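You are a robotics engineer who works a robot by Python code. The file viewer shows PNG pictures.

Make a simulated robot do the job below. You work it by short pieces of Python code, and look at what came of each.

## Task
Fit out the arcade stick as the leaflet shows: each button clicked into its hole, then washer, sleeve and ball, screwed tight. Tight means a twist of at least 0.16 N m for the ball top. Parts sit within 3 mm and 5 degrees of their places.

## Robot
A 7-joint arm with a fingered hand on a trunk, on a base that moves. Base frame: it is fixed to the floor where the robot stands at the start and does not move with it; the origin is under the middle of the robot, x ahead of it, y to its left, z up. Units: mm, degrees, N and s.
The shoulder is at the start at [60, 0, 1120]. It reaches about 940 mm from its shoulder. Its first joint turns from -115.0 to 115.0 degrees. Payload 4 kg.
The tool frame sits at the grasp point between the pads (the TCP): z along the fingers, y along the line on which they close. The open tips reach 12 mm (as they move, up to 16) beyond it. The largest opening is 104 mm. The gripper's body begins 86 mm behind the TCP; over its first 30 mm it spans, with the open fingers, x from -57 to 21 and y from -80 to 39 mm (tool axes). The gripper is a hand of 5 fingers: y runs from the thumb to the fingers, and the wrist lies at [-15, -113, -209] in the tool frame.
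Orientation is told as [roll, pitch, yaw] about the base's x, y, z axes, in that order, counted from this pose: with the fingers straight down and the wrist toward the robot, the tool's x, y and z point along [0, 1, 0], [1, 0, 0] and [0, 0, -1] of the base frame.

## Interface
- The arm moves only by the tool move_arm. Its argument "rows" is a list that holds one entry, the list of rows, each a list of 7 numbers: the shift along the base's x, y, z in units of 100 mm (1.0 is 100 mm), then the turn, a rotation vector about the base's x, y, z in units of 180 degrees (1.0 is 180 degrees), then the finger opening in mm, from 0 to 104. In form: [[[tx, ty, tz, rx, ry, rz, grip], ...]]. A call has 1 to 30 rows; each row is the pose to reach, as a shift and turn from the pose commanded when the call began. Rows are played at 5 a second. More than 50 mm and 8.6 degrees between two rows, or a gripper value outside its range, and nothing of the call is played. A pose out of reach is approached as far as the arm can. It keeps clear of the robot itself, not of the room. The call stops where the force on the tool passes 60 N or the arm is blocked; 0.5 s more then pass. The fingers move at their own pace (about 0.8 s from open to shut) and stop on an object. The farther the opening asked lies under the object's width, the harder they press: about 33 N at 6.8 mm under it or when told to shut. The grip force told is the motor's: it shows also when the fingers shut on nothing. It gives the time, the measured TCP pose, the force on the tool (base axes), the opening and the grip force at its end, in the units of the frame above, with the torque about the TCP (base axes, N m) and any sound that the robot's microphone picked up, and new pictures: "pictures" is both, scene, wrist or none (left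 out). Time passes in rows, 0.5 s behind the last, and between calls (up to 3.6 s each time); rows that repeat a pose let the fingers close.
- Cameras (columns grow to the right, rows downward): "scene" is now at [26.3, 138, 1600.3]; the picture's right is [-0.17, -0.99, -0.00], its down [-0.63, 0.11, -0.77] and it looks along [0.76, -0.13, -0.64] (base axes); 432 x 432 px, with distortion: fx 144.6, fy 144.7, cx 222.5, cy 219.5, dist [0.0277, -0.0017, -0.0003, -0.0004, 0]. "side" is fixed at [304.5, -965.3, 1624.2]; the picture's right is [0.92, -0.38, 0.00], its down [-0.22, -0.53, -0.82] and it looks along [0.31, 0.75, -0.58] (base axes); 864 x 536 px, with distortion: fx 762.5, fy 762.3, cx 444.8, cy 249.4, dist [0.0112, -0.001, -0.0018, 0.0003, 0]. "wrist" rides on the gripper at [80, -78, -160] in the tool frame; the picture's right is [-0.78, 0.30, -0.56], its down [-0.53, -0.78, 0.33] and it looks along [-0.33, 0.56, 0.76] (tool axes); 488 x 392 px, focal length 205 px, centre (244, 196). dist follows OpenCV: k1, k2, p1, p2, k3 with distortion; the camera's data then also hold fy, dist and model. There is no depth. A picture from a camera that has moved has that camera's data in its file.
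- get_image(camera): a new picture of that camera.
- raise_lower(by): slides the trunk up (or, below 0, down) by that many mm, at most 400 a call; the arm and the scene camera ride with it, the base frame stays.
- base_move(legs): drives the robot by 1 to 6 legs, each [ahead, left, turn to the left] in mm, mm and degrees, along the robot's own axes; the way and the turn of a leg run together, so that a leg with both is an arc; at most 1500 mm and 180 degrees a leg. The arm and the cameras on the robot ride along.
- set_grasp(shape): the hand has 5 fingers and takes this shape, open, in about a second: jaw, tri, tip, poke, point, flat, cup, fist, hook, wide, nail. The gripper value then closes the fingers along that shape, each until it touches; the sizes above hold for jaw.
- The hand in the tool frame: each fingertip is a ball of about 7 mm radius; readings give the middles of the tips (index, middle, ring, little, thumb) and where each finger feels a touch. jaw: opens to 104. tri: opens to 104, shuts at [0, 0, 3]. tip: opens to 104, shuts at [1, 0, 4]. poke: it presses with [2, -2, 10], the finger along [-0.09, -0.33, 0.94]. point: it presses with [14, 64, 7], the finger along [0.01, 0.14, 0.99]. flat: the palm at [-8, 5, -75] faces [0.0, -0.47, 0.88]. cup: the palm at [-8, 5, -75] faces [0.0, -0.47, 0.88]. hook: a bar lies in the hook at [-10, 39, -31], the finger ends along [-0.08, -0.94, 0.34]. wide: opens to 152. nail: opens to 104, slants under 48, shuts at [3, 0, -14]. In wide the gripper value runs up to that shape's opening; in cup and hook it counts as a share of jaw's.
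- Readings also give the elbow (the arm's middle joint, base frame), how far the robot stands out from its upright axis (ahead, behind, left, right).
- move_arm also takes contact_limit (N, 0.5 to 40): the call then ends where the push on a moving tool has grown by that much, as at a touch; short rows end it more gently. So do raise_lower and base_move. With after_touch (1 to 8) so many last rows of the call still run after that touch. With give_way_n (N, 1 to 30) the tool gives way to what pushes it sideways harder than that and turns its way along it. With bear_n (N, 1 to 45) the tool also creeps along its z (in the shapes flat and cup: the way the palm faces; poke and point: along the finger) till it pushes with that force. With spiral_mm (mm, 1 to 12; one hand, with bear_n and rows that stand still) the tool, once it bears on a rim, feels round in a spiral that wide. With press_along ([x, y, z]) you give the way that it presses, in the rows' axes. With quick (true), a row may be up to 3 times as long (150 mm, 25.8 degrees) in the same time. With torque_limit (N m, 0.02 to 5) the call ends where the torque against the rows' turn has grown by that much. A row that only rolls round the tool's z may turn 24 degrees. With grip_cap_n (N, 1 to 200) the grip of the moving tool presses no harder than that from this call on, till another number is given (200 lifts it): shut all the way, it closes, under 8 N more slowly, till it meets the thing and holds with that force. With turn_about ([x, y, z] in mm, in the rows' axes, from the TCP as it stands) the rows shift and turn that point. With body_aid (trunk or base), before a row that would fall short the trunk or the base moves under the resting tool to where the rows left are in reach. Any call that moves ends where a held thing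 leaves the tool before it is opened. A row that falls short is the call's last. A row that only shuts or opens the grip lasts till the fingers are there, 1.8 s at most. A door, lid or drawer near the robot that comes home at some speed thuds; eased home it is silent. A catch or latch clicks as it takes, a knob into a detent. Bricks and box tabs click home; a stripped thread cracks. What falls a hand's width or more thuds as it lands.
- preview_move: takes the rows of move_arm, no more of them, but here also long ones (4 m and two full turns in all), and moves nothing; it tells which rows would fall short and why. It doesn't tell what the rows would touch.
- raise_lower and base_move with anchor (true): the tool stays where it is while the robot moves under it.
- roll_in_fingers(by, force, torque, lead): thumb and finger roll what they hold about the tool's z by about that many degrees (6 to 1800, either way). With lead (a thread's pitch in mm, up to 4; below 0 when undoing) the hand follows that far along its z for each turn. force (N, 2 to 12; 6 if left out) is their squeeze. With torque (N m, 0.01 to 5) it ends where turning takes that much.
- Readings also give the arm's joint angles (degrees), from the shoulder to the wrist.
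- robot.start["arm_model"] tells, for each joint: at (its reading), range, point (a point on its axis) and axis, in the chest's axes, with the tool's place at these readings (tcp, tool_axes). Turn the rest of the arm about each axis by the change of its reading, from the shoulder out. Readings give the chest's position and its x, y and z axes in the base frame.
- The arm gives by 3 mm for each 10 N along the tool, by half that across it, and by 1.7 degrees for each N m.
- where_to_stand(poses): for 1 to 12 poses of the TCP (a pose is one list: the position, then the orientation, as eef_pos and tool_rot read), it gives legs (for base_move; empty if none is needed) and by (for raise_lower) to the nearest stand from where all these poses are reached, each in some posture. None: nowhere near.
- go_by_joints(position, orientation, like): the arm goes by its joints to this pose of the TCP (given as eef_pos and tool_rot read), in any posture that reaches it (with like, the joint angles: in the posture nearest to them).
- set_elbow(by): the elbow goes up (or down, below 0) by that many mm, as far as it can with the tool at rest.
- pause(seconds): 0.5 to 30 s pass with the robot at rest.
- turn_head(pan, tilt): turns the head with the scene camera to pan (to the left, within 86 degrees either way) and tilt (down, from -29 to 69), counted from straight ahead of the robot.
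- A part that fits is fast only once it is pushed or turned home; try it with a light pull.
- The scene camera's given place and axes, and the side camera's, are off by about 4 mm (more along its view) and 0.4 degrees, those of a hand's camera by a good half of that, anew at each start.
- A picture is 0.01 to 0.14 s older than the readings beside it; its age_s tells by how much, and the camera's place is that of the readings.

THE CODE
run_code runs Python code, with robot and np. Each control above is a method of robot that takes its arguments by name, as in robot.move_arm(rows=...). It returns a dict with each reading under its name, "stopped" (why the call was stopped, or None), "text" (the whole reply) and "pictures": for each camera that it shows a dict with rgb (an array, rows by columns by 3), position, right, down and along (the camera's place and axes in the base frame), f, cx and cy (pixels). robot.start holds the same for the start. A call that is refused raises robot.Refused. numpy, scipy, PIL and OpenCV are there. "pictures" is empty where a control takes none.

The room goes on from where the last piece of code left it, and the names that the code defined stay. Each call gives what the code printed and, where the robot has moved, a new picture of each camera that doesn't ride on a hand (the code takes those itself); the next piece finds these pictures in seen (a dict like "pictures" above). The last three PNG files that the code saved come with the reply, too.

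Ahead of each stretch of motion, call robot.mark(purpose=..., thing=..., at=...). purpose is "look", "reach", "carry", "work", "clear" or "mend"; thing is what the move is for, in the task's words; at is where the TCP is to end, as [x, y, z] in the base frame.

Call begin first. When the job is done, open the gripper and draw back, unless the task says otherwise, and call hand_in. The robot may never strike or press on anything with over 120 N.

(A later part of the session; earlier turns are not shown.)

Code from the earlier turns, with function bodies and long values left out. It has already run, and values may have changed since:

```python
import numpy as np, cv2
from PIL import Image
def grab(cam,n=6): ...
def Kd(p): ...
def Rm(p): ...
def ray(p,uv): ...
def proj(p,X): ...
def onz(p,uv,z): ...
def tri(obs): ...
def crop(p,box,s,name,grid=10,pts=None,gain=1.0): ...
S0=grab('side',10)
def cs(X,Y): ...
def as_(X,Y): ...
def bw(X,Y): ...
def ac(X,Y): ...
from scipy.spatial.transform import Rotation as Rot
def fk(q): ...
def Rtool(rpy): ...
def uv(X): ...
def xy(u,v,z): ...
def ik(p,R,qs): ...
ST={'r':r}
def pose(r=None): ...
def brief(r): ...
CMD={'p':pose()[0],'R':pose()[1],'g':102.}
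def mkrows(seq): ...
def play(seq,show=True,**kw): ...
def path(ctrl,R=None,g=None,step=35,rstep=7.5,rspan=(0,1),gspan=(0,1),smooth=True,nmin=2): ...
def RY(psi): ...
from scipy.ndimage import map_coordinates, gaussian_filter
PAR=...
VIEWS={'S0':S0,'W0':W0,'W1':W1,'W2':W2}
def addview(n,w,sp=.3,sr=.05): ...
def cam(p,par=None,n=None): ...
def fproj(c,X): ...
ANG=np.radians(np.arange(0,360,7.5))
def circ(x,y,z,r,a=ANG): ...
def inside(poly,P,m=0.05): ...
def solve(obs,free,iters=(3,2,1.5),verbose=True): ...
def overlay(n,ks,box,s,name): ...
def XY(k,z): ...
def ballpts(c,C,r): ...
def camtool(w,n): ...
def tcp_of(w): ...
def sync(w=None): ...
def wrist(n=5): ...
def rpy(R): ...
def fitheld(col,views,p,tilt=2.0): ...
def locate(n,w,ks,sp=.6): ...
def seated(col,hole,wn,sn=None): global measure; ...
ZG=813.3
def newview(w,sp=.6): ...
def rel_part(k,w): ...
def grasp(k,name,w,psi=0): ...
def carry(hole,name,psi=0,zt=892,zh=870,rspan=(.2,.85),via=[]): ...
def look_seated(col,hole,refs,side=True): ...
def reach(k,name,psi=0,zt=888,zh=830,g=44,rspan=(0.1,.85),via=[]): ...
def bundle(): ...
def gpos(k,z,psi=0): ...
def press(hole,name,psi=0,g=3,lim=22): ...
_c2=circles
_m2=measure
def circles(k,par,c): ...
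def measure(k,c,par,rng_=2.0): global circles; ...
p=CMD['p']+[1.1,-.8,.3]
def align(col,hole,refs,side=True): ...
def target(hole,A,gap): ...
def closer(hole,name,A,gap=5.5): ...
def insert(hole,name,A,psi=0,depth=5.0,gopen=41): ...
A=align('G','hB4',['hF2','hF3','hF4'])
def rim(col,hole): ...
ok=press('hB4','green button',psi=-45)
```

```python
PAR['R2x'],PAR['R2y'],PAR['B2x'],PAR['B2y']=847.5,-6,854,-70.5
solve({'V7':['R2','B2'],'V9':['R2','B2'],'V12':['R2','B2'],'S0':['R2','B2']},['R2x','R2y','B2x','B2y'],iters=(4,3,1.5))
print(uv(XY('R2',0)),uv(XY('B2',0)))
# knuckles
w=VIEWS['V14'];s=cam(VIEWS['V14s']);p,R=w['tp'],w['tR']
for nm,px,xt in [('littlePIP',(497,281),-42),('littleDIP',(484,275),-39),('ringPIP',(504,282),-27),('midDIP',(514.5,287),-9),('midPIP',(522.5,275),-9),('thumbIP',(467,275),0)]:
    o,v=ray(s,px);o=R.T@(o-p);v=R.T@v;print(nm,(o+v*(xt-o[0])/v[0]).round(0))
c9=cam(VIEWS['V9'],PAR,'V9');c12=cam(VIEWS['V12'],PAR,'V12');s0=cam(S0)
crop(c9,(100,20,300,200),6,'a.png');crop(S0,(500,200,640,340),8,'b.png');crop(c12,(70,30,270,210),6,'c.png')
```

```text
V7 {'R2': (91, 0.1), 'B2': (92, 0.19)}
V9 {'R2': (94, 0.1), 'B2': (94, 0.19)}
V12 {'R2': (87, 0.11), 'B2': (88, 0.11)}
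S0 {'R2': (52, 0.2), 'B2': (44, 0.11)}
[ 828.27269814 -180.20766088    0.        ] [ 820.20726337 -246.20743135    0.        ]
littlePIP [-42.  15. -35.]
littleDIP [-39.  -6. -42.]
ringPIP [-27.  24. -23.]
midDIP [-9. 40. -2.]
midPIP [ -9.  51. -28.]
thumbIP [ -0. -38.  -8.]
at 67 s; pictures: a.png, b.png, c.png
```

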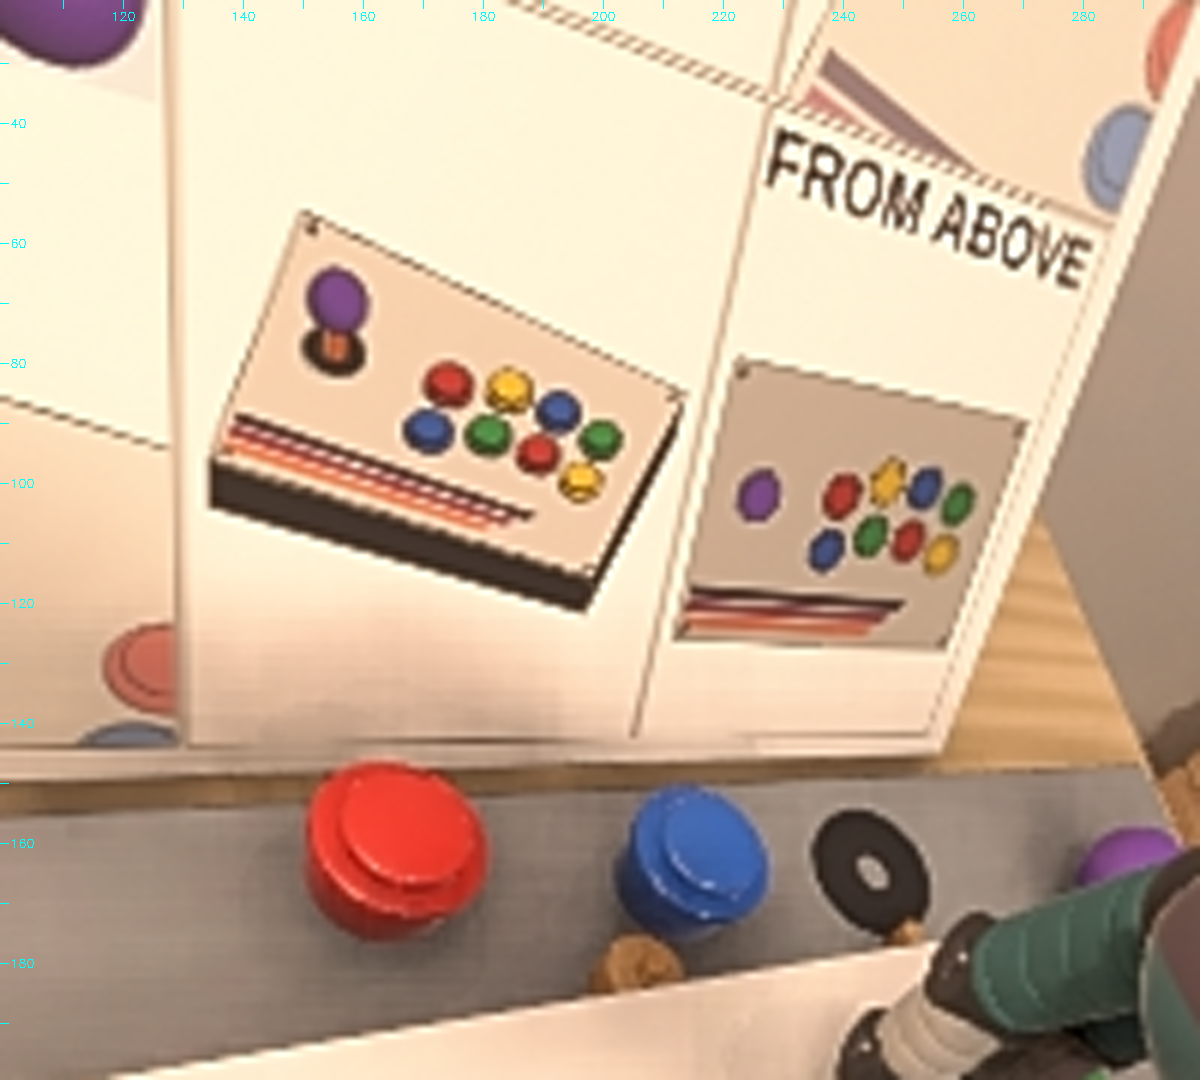

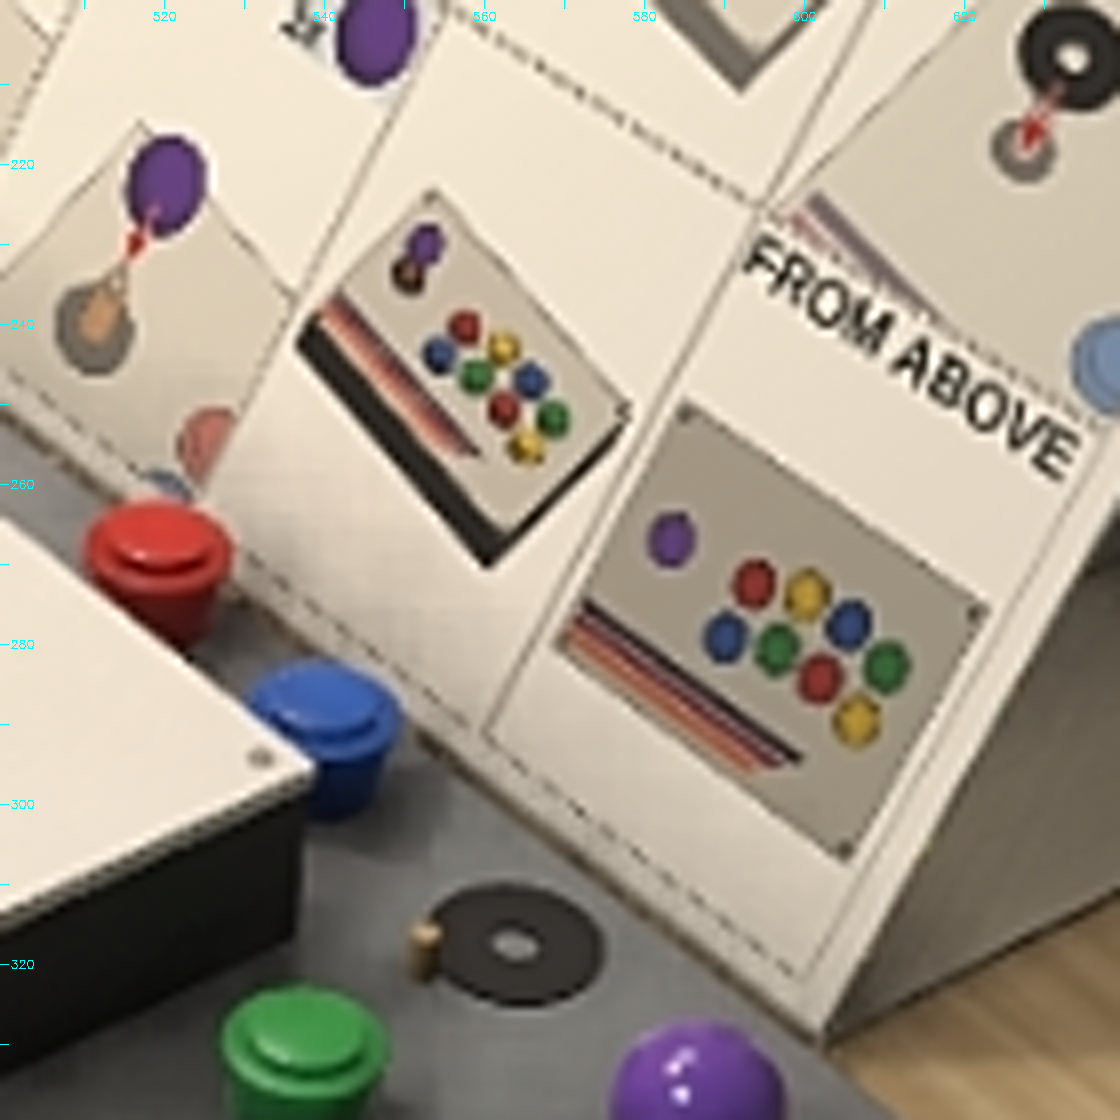

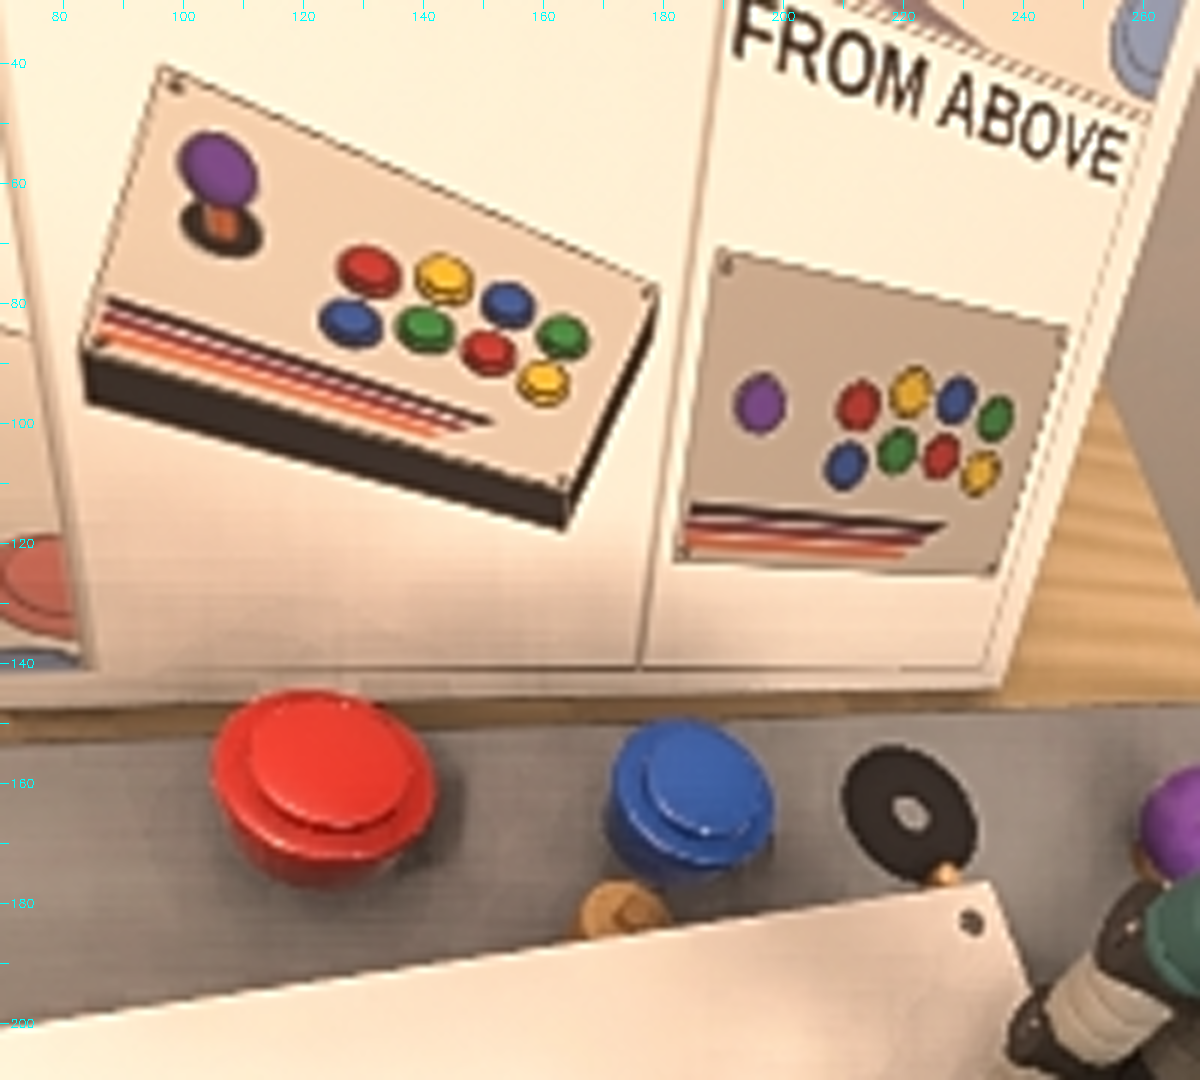

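```python
f9=lambda X,Y:(100+(X+.5)/6-.5,20+(Y+.5)/6-.5);fs=lambda X,Y:(500+(X+.5)/8-.5,200+(Y+.5)/8-.5);f12=lambda X,Y:(70+(X+.5)/6-.5,30+(Y+.5)/6-.5)
LP=[]
for a,b,c_ in [((338,299),(426,243),(218,168)),((758,495),(671,540),(759,403)),((940,554),(856,720),(980,472)),((585,613),(488,570),(566,532)),((940,752),(822,1040),(1000,688)),((209,506),(296,348),(86,401))]:
    X,e=tri([(c9,f9(*a)),(s0,fs(*b)),(c12,f12(*c_))]);LP.append(uv(X));print(uv(X).round(1),np.round(e,1))
LP=np.array(LP);lf=np.polyfit(LP[:,2],LP[:,0],1);print('leaflet u(z)',lf,np.polyval(lf,[790,810,840,970]))
print('corner',uv(tri([(c12,f12(988,882)),(s0,fs(322,768))])[0]))
print('peg top',uv(tri([(c12,f12(945,874)),(s0,fs(424,932))])[0]),'stand',uv(onz(c12,f12(622,912),798)),uv(onz(c12,f12(622,912),803)),uv(onz(c12,f12(640,908),810)))
HAND={'idx':(8.5,29,4,7),'mid':(-9,29,4,7),'iDIP':(9.5,41,-3,8),'mDIP':(-9,41,-2,8),'iPIP':(11,52,-28,9),'mPIP':(-9,52,-28,9),'iMCP':(13,35,-70,12),'rPIP':(-27,24,-23,9),'lPIP':(-42,15,-35,8),'lDIP':(-39,-6,-42,7),'th':(0,-29.5,3,7.5),'thIP':(0,-39,-8,9),'thMP':(0,-45,-40,11),'palm':(-46,0,-75,12)}
def clear(k,psi,z=ZG):
    out={}
    for nm,(x,y,zz,r_) in HAND.items():
        q=uv(XY(k,z)+RY(psi)@np.array([x,y,zz]))
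        dl=(np.polyval(lf,q[2])-q[0])/np.hypot(1,lf[0])-r_
        dc=np.linalg.norm(np.maximum([q[0]-781,-286.5-q[1],q[2]-841.3],0))-r_
        out['L'+nm]=dl;out['C'+nm]=dc
        for o in('R2','B2'):
            if o!=k:
                oo=uv(XY(o,0));out[o+nm]=np.hypot(max(np.hypot(*(q-oo)[:2])-16.7,0),max(q[2]-816,0))-r_
    return [(a,round(b,1)) for a,b in sorted(out.items(),key=lambda t:t[1])[:4]]
for k in('R2','B2'):
    for psi in(-45,-60,-75,-90,-105,90): print(k,psi,clear(k,psi))
```

```text
[ 903.3 -177.1  862.8] [0.2 0.4 0.2]
[ 892.6 -271.9  843.1] [0.1 0.1 0.2]
[ 888.4 -333.5  835.9] [0.1 0.1 0.2]
[ 877.2 -233.7  817.5] [0.2 0.2 0.3]
[ 859.6 -362.8  783.6] [0.3 0.4 0.2]
[ 885.5 -157.3  830.2] [0.1 0.1 0.1]
leaflet u(z) [  0.55588097 423.70631245] [862.85228269 873.96990219 890.64633144 962.91085819]
corner [ 781.83338034 -287.45884438  840.40849807]
peg top [ 797.99172817 -306.23244007  802.54839586] stand [ 801.10565229 -228.86098564  798.        ] [ 799.24072443 -226.78614409  803.        ] [ 796.9686416  -227.58972614  810.        ]
R2 -45 [('LiDIP', np.float64(3.8)), ('LiPIP', np.float64(7.2)), ('CthMP', np.float64(8.6)), ('Lidx', np.float64(9.4))]
R2 -60 [('B2mDIP', np.float64(8.6)), ('LiDIP', np.float64(9.9)), ('ClDIP', np.float64(10.5)), ('ClPIP', np.float64(11.7))]
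R2 -75 [('B2mDIP', np.float64(1.4)), ('ClPIP', np.float64(4.7)), ('ClDIP', np.float64(9.1)), ('B2mid', np.float64(12.6))]
R2 -90 [('B2mDIP', np.float64(0.3)), ('ClPIP', np.float64(0.8)), ('B2iDIP', np.float64(5.9)), ('ClDIP', np.float64(9.3))]
R2 -105 [('ClPIP', np.float64(-0.5)), ('B2iDIP', np.float64(0.1)), ('CrPIP', np.float64(6.0)), ('B2mDIP', np.float64(6.1))]
R2 90 [('B2thIP', np.float64(3.6)), ('B2th', np.float64(13.2)), ('LlPIP', np.float64(13.8)), ('LrPIP', np.float64(20.1))]
B2 -45 [('CthIP', np.float64(2.6)), ('CthMP', np.float64(3.1)), ('ClDIP', np.float64(8.8)), ('LiDIP', np.float64(10.8))]
B2 -60 [('ClPIP', np.float64(4.5)), ('ClDIP', np.float64(7.2)), ('CthMP', np.float64(9.6)), ('CthIP', np.float64(10.7))]
B2 -75 [('ClPIP', np.float64(-0.6)), ('ClDIP', np.float64(7.0)), ('R2thIP', np.float64(8.8)), ('CrPIP', np.float64(10.3))]
B2 -90 [('ClPIP', np.float64(-1.0)), ('CrPIP', np.float64(3.2)), ('R2thIP', np.float64(3.6)), ('ClDIP', np.float64(7.0))]
B2 -105 [('CrPIP', np.float64(-2.1)), ('ClPIP', np.float64(-1.0)), ('R2thIP', np.float64(3.8)), ('ClDIP', np.float64(7.3))]
B2 90 [('R2mDIP', np.float64(0.3)), ('R2iDIP', np.float64(5.9)), ('R2mid', np.float64(13.3)), ('R2mPIP', np.float64(16.3))]
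at 67 s; pictures: none, as the robot has not moved
```

```python
w=reach('R2','red button',psi=-60,zt=884,zh=832)
```

```text
{'clock': 68.7, 'stopped': None, 'eef_pos': [845.3, -5.1, 830.4], 'tool_rot': [-0.2, 0.0, -48.0], 'contact_force': [-0.5, 1.0, -0.1], 'moment': [-0.01, 0.03, -0.01], 'opening': 41.7, 'grip_force': 0.1}
   fingertips: [[9.0, 28.4, 3.7], [-9.4, 29.1, 4.3], [-25.2, -6.5, -55.5], [-37.0, -8.1, -61.8], [-0.7, -30.5, 3.1]]
   joints allow a turn about the tool's z of: [100.0, -210.0]
tcp [847.3  -4.4 829. ] err [-0.2  1.2 -3. ] [ -0.15   0.06 -47.97]
at 69 s; pictures: scene, side, a.png, b.png
```

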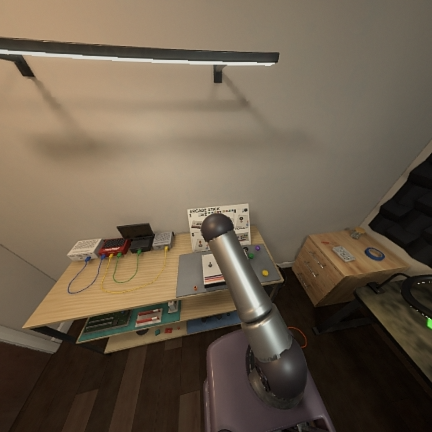

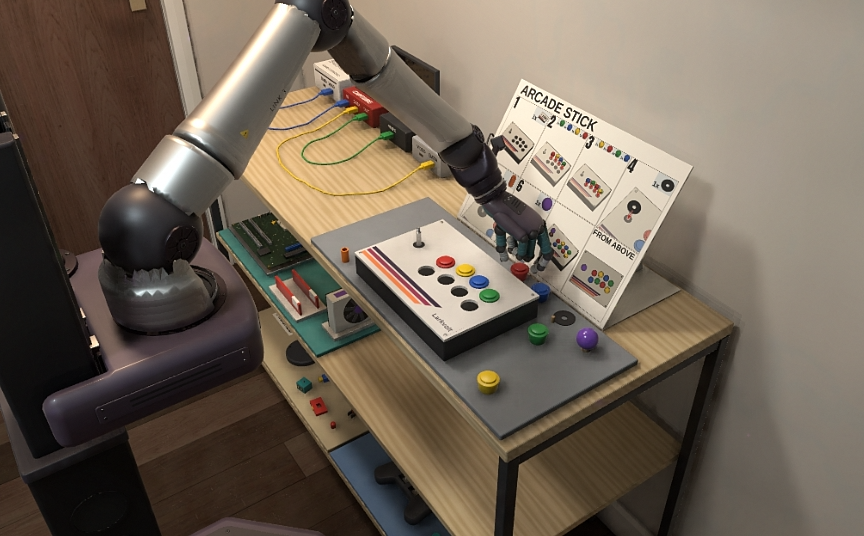

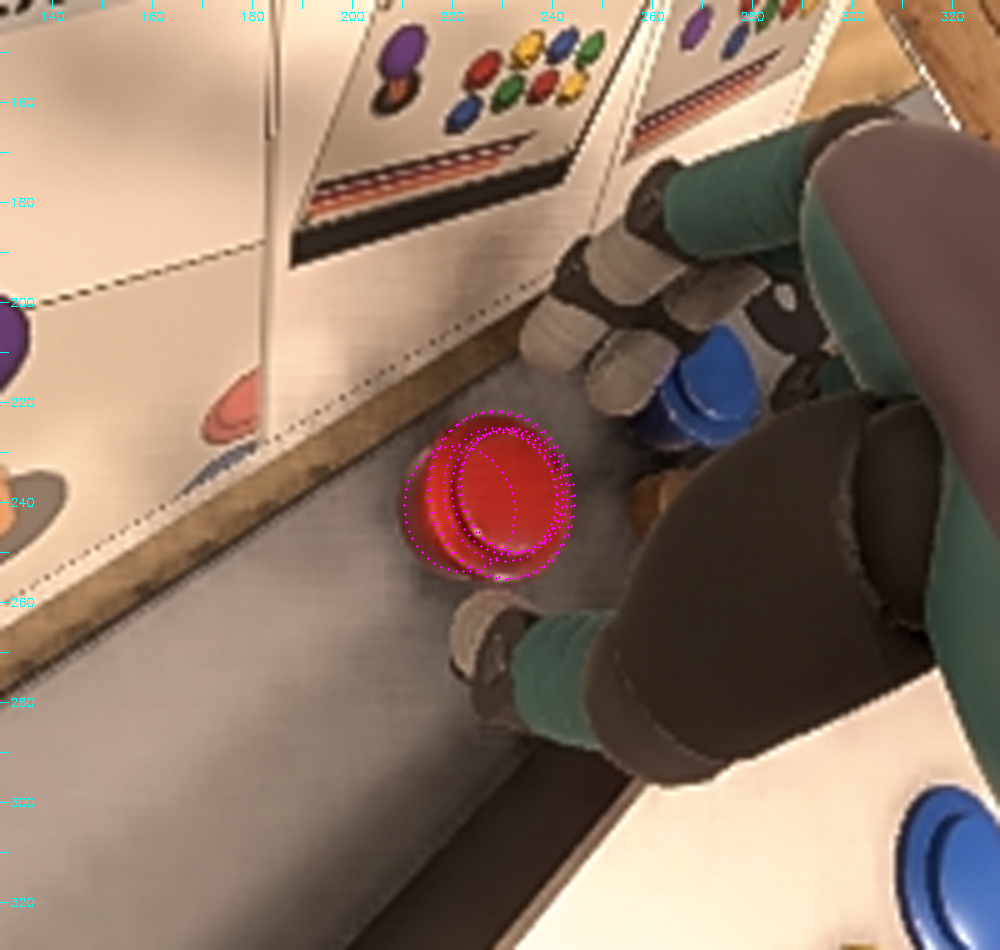

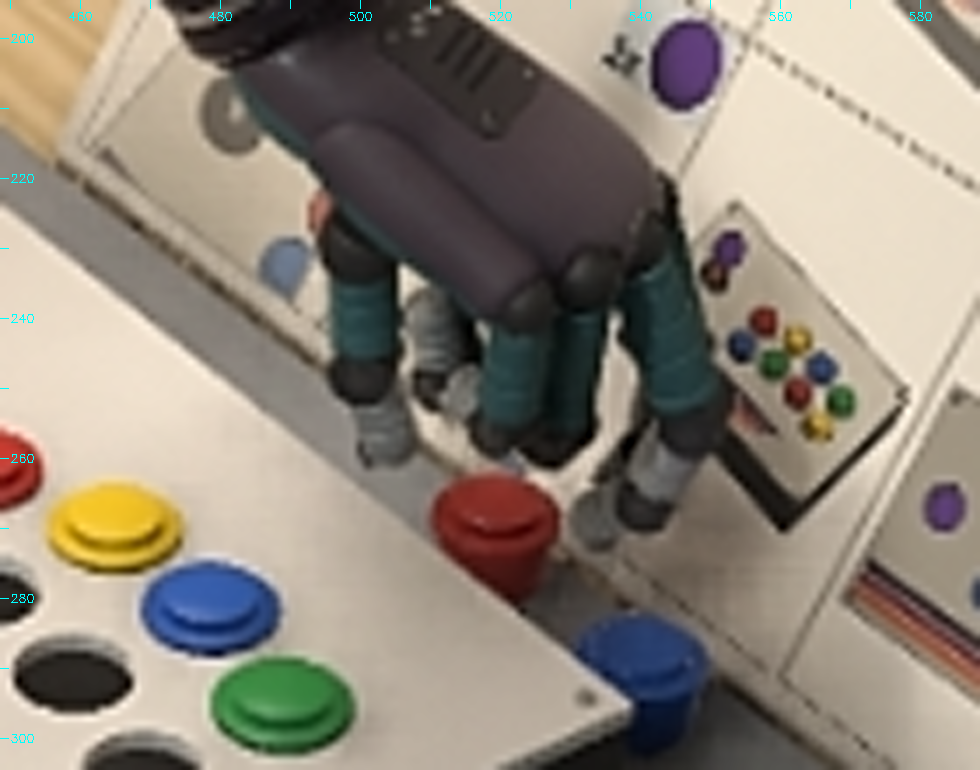

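```python
def grasp(k,name,w,psi=0,careful=False,R=None):
    d=rel_part(k,w);sync(w);t=gpos(k,ZG,psi)+d;R=RY(psi) if R is None else R
    robot.mark(purpose='reach',thing=name,at=list(t))
    g=CMD['g'];h=CMD['p'][2]-t[2]
    seq=[(t+[0,0,h*.6],R,g),(t+[0,0,h*.25],R,g),(t,R,g)]
    if careful:
        r=play(seq,contact_limit=3,show=False);assert not r['stopped'],r['text']
        sync();e=CMD['p']-t;print('before closing',e.round(1));seq=[] if np.linalg.norm(e)<1.3 else [(t,R,g)]
        if not seq: t=CMD['p'].copy()
    r=play(seq+[(t,R,0)],grip_cap_n=10)
    sync();print('tcp',CMD['p'].round(1),'err',(CMD['p']-t).round(1))
    assert 24<r['opening']<33 and not r['stopped']
grasp('R2','red button',w,psi=-60,careful=True)
carry('hF3','red button',psi=-60,zh=871)
A=align('R','hF3',['hF2','hF1','hF4'])
```

```text
V15 {'R2_t': (84, 0.1)}
seen offset [-0.21  1.27  0.  ]
before closing [2.7 0.2 2.4]
{'clock': 71.1, 'stopped': None, 'eef_pos': [843.8, -5.0, 813.4], 'tool_rot': [0.0, 0.3, -48.1], 'contact_force': [-0.3, 0.2, -0.5], 'moment': [0.02, 0.0, 0.04], 'opening': 26.6, 'grip_force': 7.0}
   fingertips: [[9.2, 20.0, 3.8], [-8.1, 18.5, 2.9], [-24.7, -6.3, -56.8], [-35.9, -7.7, -63.5], [0.1, -22.0, 2.9]]
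   touch: [[8.3, 16.1, 1.2], [-6.4, 14.1, 2.2], -, -, [1.0, -16.7, 2.0]]
   joints allow a turn about the tool's z of: [100.0, -200.0]
tcp [844.9  -5.1 812.2] err [-2.4 -0.7 -1.1]
{'clock': 73.3, 'stopped': None, 'eef_pos': [705.8, -59.9, 873.8], 'tool_rot': [-0.1, -0.1, -48.0], 'contact_force': [0.1, 0.3, -0.6], 'moment': [-0.01, -0.01, -0.02], 'opening': 24.7, 'grip_force': 9.6}
   fingertips: [[9.2, 20.0, 3.8], [-9.2, 17.0, 3.0], [-25.4, -4.2, -66.0], [-36.7, -6.1, -71.7], [-0.2, -21.7, 2.7]]
   touch: [[8.5, 15.6, 1.6], [-5.3, 13.9, 0.6], -, -, [0.7, -14.8, 1.5]]
   joints allow a turn about the tool's z of: [280.0, -20.0]
tcp [707.7 -58.9 872.4] err [0.6 0.1 1.4] [ -0.14  -0.1  -47.87]
V16 {'hF2': (33, 0.1), 'hF1': (33, 0.18), 'hF4': (17, 0.3)}
view corr [ 0.44 -0.88 -0.14]
V16 {'RH': (80, 0.11)}
V16s {'RH': (30, 0.21)}
bottom [710.92 -60.42 853.85] flange [710.56 -59.16 871.13] tilt -4.2 -1.2
to go [-3.73  1.54]
at 73 s; pictures: scene, side, a.png, b.png
```

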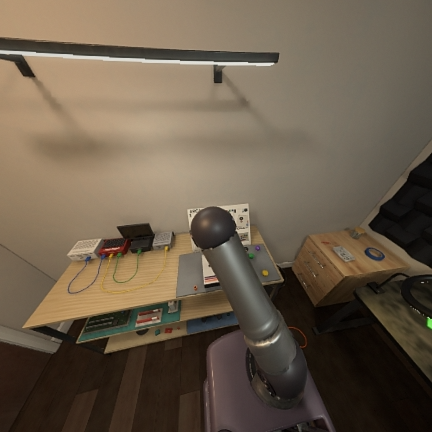

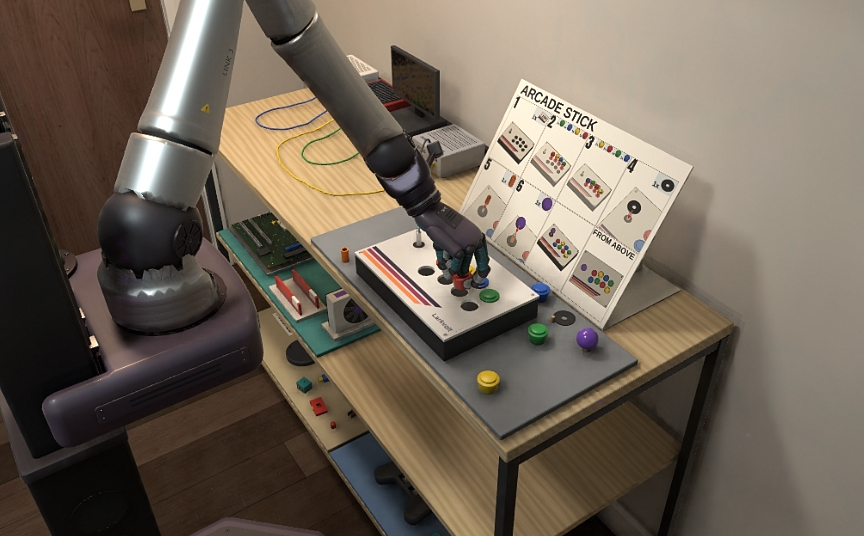

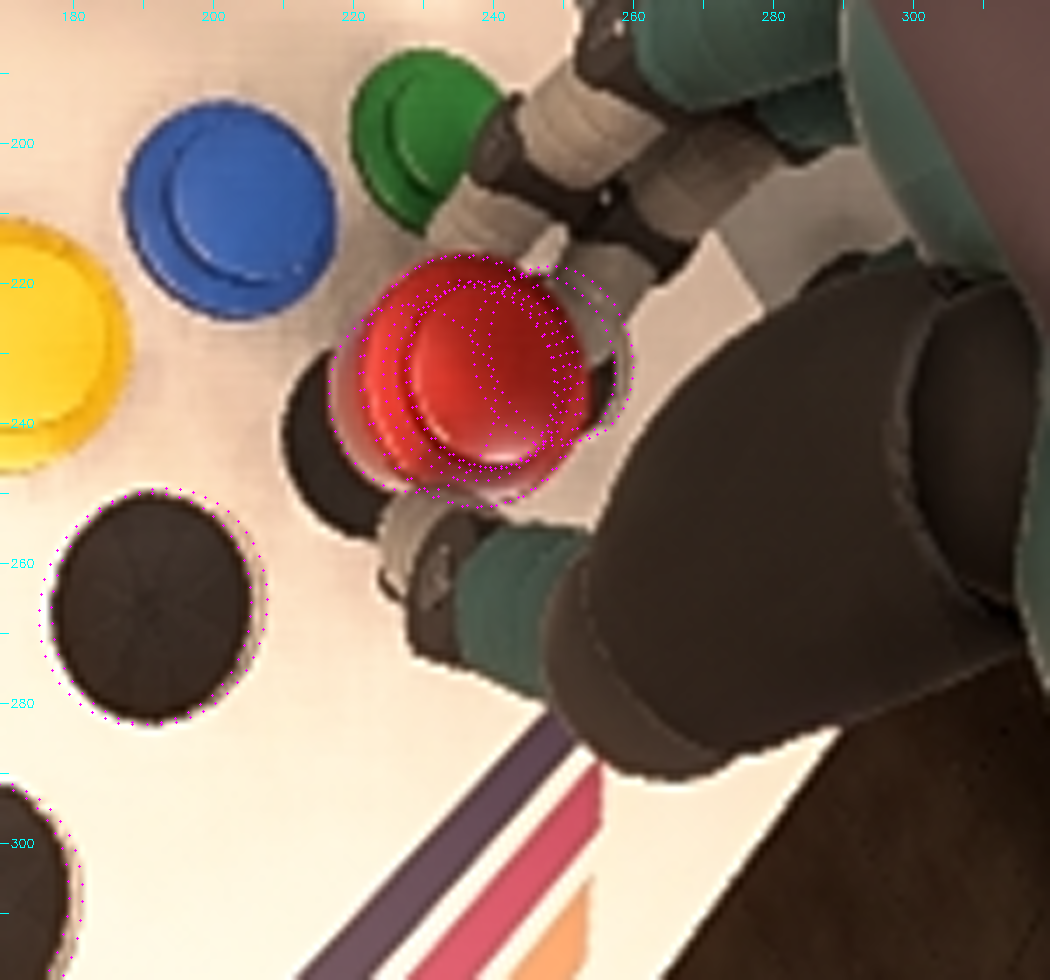

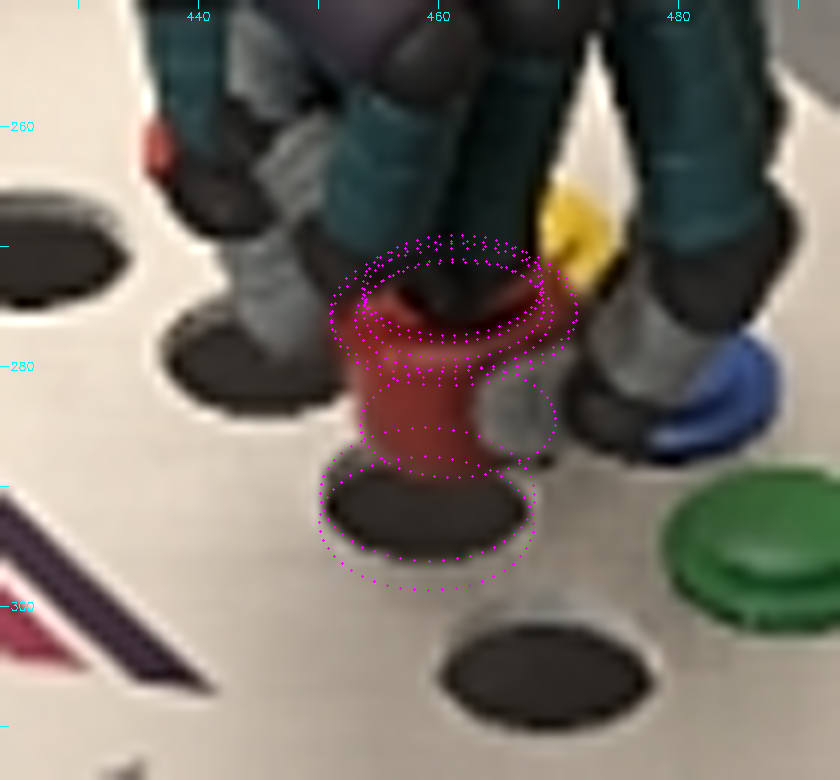

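```python
TG={'p':CMD['p']-np.array([.6,.1,1.4]),'gain':.4}
def play(seq,show=True,**kw):
    r=robot.move_arm(rows=mkrows(seq),**kw); ST['r']=r
    CMD['p'],CMD['R'],CMD['g']=np.array(seq[-1][0],float),seq[-1][1],seq[-1][2]
    TG['p']=CMD['p'].copy();TG['gain']=1.0 if (r['stopped'] or 'bear_n' in kw) else .4
    if TG['gain']==1: sync()
    if show: brief(r)
    return r
def sync(w=None,corr=0):
    w=w or robot.get_image(camera='wrist')['pictures']['wrist']
    p,R=tcp_of(w);ST['m']=p+corr
    CMD['p']=TG['p']+TG['gain']*(p+corr-TG['p']);CMD['R']=R
def align(col,hole,refs,side=True):
    w=wrist();s=grab('side',4);n=newview(w);VIEWS[n+'s']=s
    solve({n:refs},[n+'_%d'%i for i in range(6)],iters=(3,2,1.5))
    corr=np.array([PAR[n+'_%d'%i] for i in range(3)]);print('view corr',corr.round(2))
    B,F=fitheld(col,[n,n+'s'] if side else [n],w['tp']+corr+[0,0,.8],5)
    tilt=np.array([PAR[col+'Htx'],PAR[col+'Hty'],0])
    off=(XY(hole,0)-B)[:2];print('to go',off.round(2))
    overlay(n,[col+'H']+refs,(150,180,320,330),6,'a.png')
    u,v=proj(s,XY(hole,850))[0].astype(int);overlay(n+'s',[col+'H',hole],(u-35,v-35,u+35,v+30),12,'b.png')
    sync(w,corr);return dict(B=B,tilt=tilt,p=w['tp']+corr,R=w['tR'],corr=0*corr,off=np.linalg.norm(off))
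def closer(hole,name,A,gap=5.5):
    p,R=target(hole,A,gap)
    robot.mark(purpose='carry',thing=name,at=list(p-[0,0,gap+5]))
    play(path([p],R=R,g=0,step=5,rstep=4),show=False);sync()
    print('err',(ST['m']-p).round(1))
def insert(hole,name,A,psi=0,depth=4.0,gopen=38):
    p,R=target(hole,A,-depth)
    robot.mark(purpose='carry',thing=name,at=list(p))
    n=max(3,int(np.ceil((CMD['p'][2]-p[2])/3.6)));zs=np.linspace(CMD['p'][2],p[2],n+1)[1:]
    r=play([(np.r_[p[:2],z],R,0) for z in zs],contact_limit=3)
    sync();print('tcp',ST['m'].round(1),'wanted',p.round(1))
    assert ST['m'][2]<p[2]+4.0,'stopped high'
    p=CMD['p'].copy();q=gpos(hole,868,psi)
    robot.mark(purpose='work',thing=name,at=list(q))
    r=play([(p,CMD['R'],gopen),(p+[0,0,4],CMD['R'],gopen),(q,RY(psi),gopen)],show=False)
    sync()
A=align('R','hF3',['hF2','hF1'])
closer('hF3','red button',A)
A=align('R','hF3',['hF2','hF1'])
assert A['off']<2.2
insert('hF3','red button',A,psi=-60)
look_seated('R','hF3',['hF2','hF1'])
```

```text
V17 {'hF2': (33, 0.1), 'hF1': (33, 0.18)}
view corr [ 0.45 -0.84 -0.06]
V17 {'RH': (81, 0.12)}
V17s {'RH': (30, 0.24)}
bottom [710.86 -60.56 853.82] flange [710.55 -59.24 871.09] tilt -4.4 -1.0
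to go [-3.67  1.68]
err [-0.2 -0.8  0.7]
V18 {'hF2': (32, 0.12), 'hF1': (27, 0.17)}
view corr [ 0.27 -0.54 -0.03]
V18 {'RH': (79, 0.19)}
V18s {'RH': (28, 0.18)}
bottom [707.22 -59.87 848.07] flange [707.22 -59.62 865.4 ] tilt -0.8 -0.0
to go [-0.03  0.98]
{'clock': 75.5, 'stopped': None, 'eef_pos': [704.5, -60.2, 857.2], 'tool_rot': [1.8, 3.5, -47.9], 'contact_force': [-2.0, 0.6, 1.2], 'moment': [0.02, 0.01, -0.01], 'opening': 24.1, 'grip_force': 10.0}
   fingertips: [[9.2, 20.0, 3.8], [-9.2, 17.0, 3.0], [-25.4, -4.2, -66.0], [-36.7, -6.1, -71.7], [-0.2, -21.7, 2.7]]
   touch: [[8.2, 15.7, 1.8], [-7.0, 13.1, -0.4], -, -, [0.7, -15.7, 1.9]]
   joints allow a turn about the tool's z of: [290.0, -170.0]
tcp [705.8 -59.5 855.7] wanted [704.8 -59.7 855.2]
V19 {'RI': (67, 0.18)}
V19s {'RI': (32, 0.12)}
hF3 dx dy -0.08 -0.32 rim above panel 2.34
at 77 s; pictures: scene, side, a.png, b.png
```

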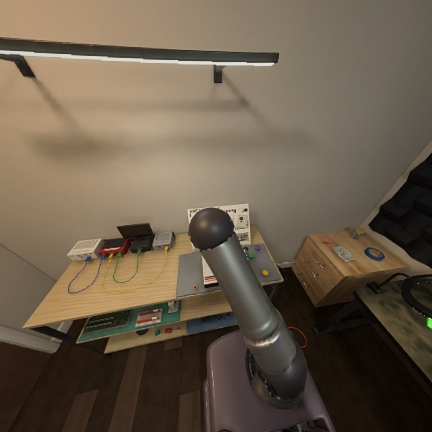

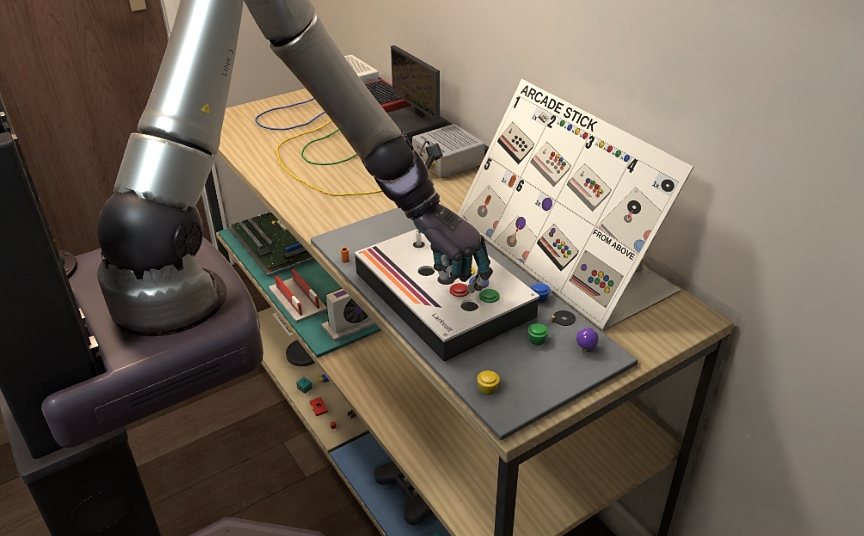

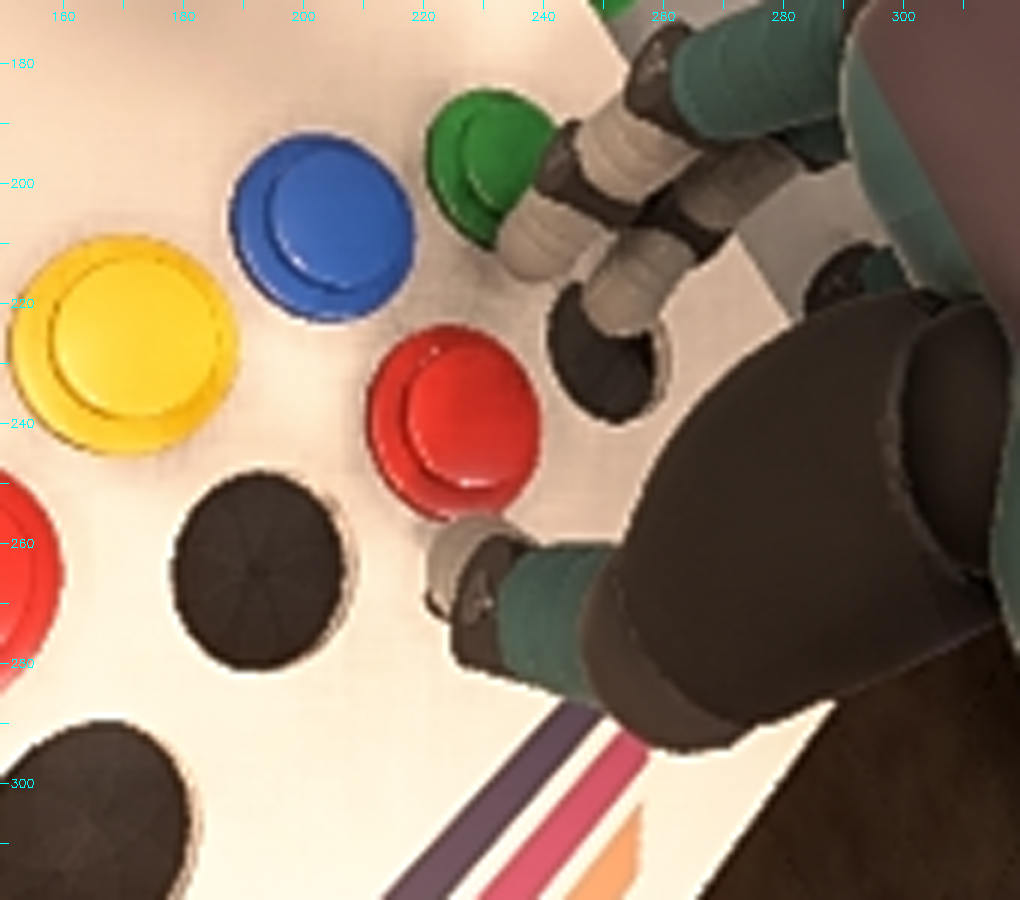

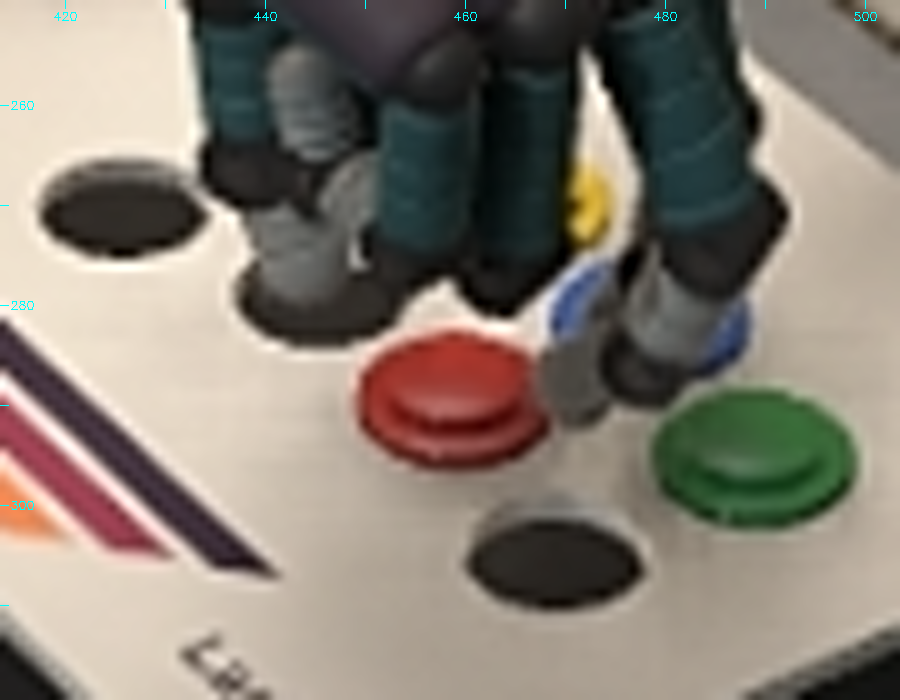

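```python
ok=press('hF3','red button',psi=-60);print(ok);assert ok
ZG=814.0
for psi in(-50,-53,-56): print(psi,clear('B2',psi,ZG))
w=reach('B2','blue button',psi=-54,zt=886,zh=834,g=42)
```

```text
{'clock': 80.5, 'stopped': "stopped in row 8: the force on the tool changed by as much as was asked; the commanded pose now lies on the row's line, as far along as the tool got", 'eef_pos': [706.4, -59.0, 862.9], 'tool_rot': [0.0, -0.6, -48.1], 'contact_force': [-2.4, -0.1, 3.7], 'moment': [-0.02, -0.02, 0.0], 'opening': 2.8, 'grip_force': 0.0}
   fingertips: [[9.1, 8.1, 4.3], [-9.4, 8.4, 3.5], [-24.5, -7.3, -56.5], [-36.4, -8.8, -61.9], [-0.6, -11.2, 2.8]]
   touch: [[4.9, 9.8, 12.6], [-7.7, 7.2, 12.6], -, -, [-0.1, -12.6, 11.7]]
   joints allow a turn about the tool's z of: [280.0, -180.0]
   heard: snap
   stopped in row 8: the force on the tool changed by as much as was asked; the commanded pose now lies on the row's line, as far along as the tool got
tcp [706.4 -58.7 860.3]
True
-50 [('CthIP', np.float64(5.1)), ('CthMP', np.float64(5.3)), ('ClDIP', np.float64(8.7)), ('ClPIP', np.float64(10.4))]
-53 [('CthMP', np.float64(6.6)), ('CthIP', np.float64(6.7)), ('ClDIP', np.float64(8.4)), ('ClPIP', np.float64(8.6))]
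-56 [('ClPIP', np.float64(6.9)), ('CthMP', np.float64(7.9)), ('ClDIP', np.float64(8.1)), ('CthIP', np.float64(8.4))]
{'clock': 82.4, 'stopped': None, 'eef_pos': [851.9, -69.8, 834.2], 'tool_rot': [0.1, 0.5, -42.1], 'contact_force': [0.0, 0.3, 0.5], 'moment': [0.02, 0.01, 0.0], 'opening': 41.7, 'grip_force': 0.0}
   fingertips: [[9.1, 27.9, 3.9], [-9.1, 28.3, 4.1], [-24.5, -7.3, -56.5], [-36.4, -8.8, -61.9], [0.2, -28.7, 2.2]]
   joints allow a turn about the tool's z of: [110.0, -200.0]
tcp [853.2 -70.4 833.6] err [-0.   1.5 -0.4] [  0.12   0.72 -42.07]
at 82 s; pictures: scene, side, a.png, b.png
```

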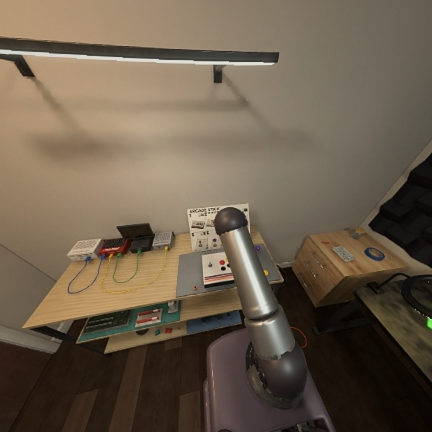

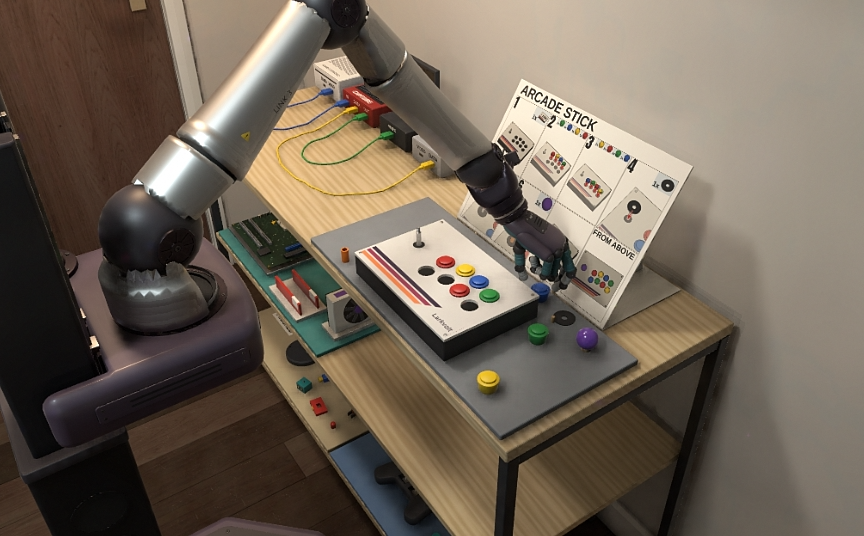

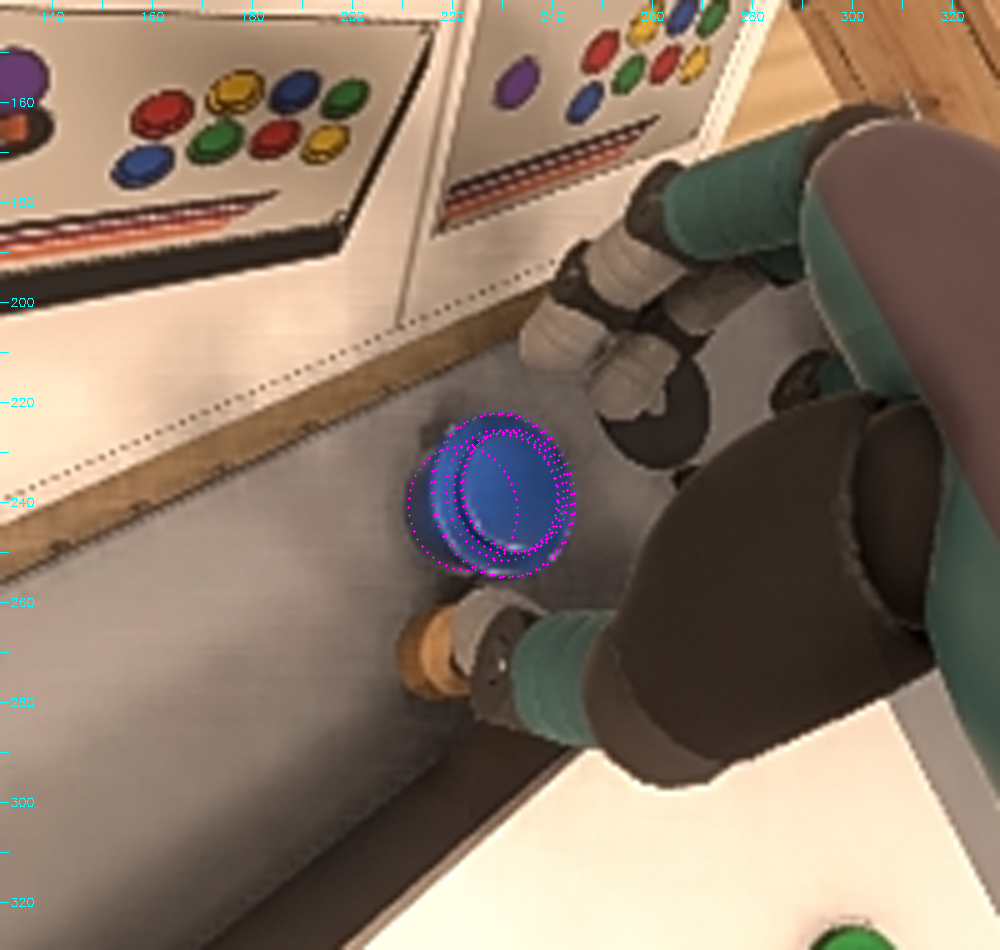

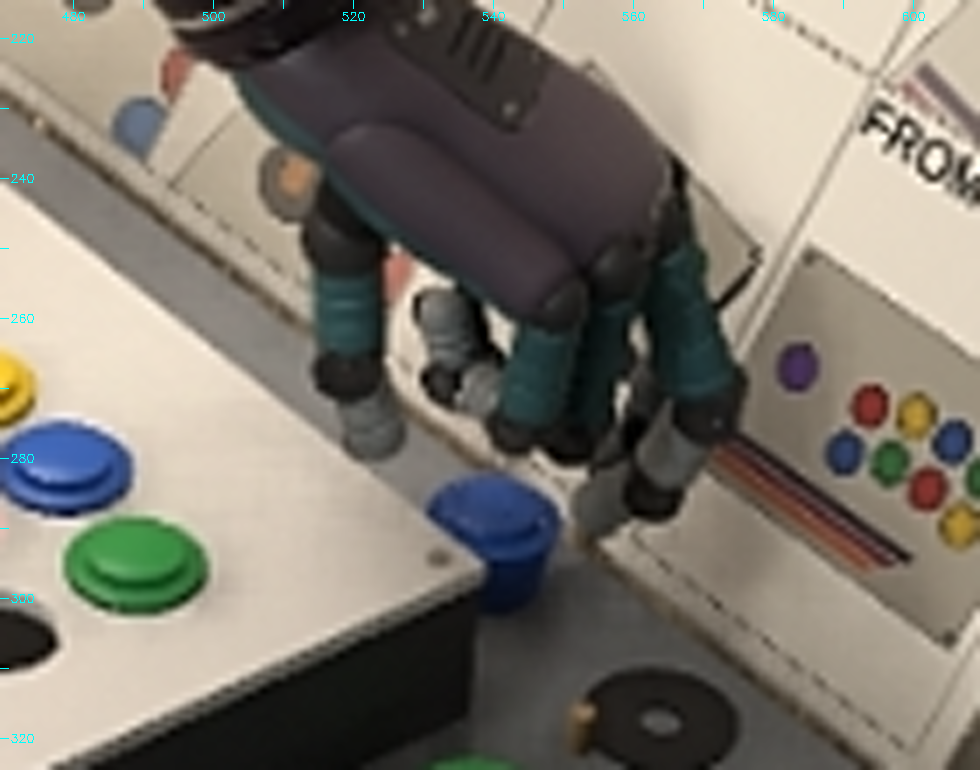

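```python
wB=w;nB=newview(w)
def tile(views,X,half=16,s=14,name='a.png',pts=None):
    ims=[]
    for n in views:
        c=cam(VIEWS[n],PAR,n);u,v=fproj(c,np.array([X]))[0].round().astype(int)
        crop(c,(u-half,v-half,u+half,v+half),s,'/tmp/t.png',grid=5,pts=None if pts is None else fproj(c,pts));ims.append(np.array(Image.open('/tmp/t.png')));print(n,u-half,v-half)
    while len(ims)%3: ims.append(ims[0]*0)
    Image.fromarray(np.vstack([np.hstack(ims[i:i+3]) for i in range(0,len(ims),3)])).save(name)
X=xy(800,-228,798.5)
model=np.concatenate([circ(X[0],X[1],z,r_,ANG[::2]) for z,r_ in((790.5,8),(798.5,8),(804,2.3))])
vs=['V7','V9','V12','V14','V16',nB]
tile(vs,X);tile(vs,X,pts=model,name='b.png')
```

```text
V7 185 168
V9 190 165
V12 157 166
V14 158 166
V16 155 141
V20 204 250
V7 185 168
V9 190 165
V12 157 166
V14 158 166
V16 155 141
V20 204 250
at 82 s; pictures: a.png, t.png, b.png
```

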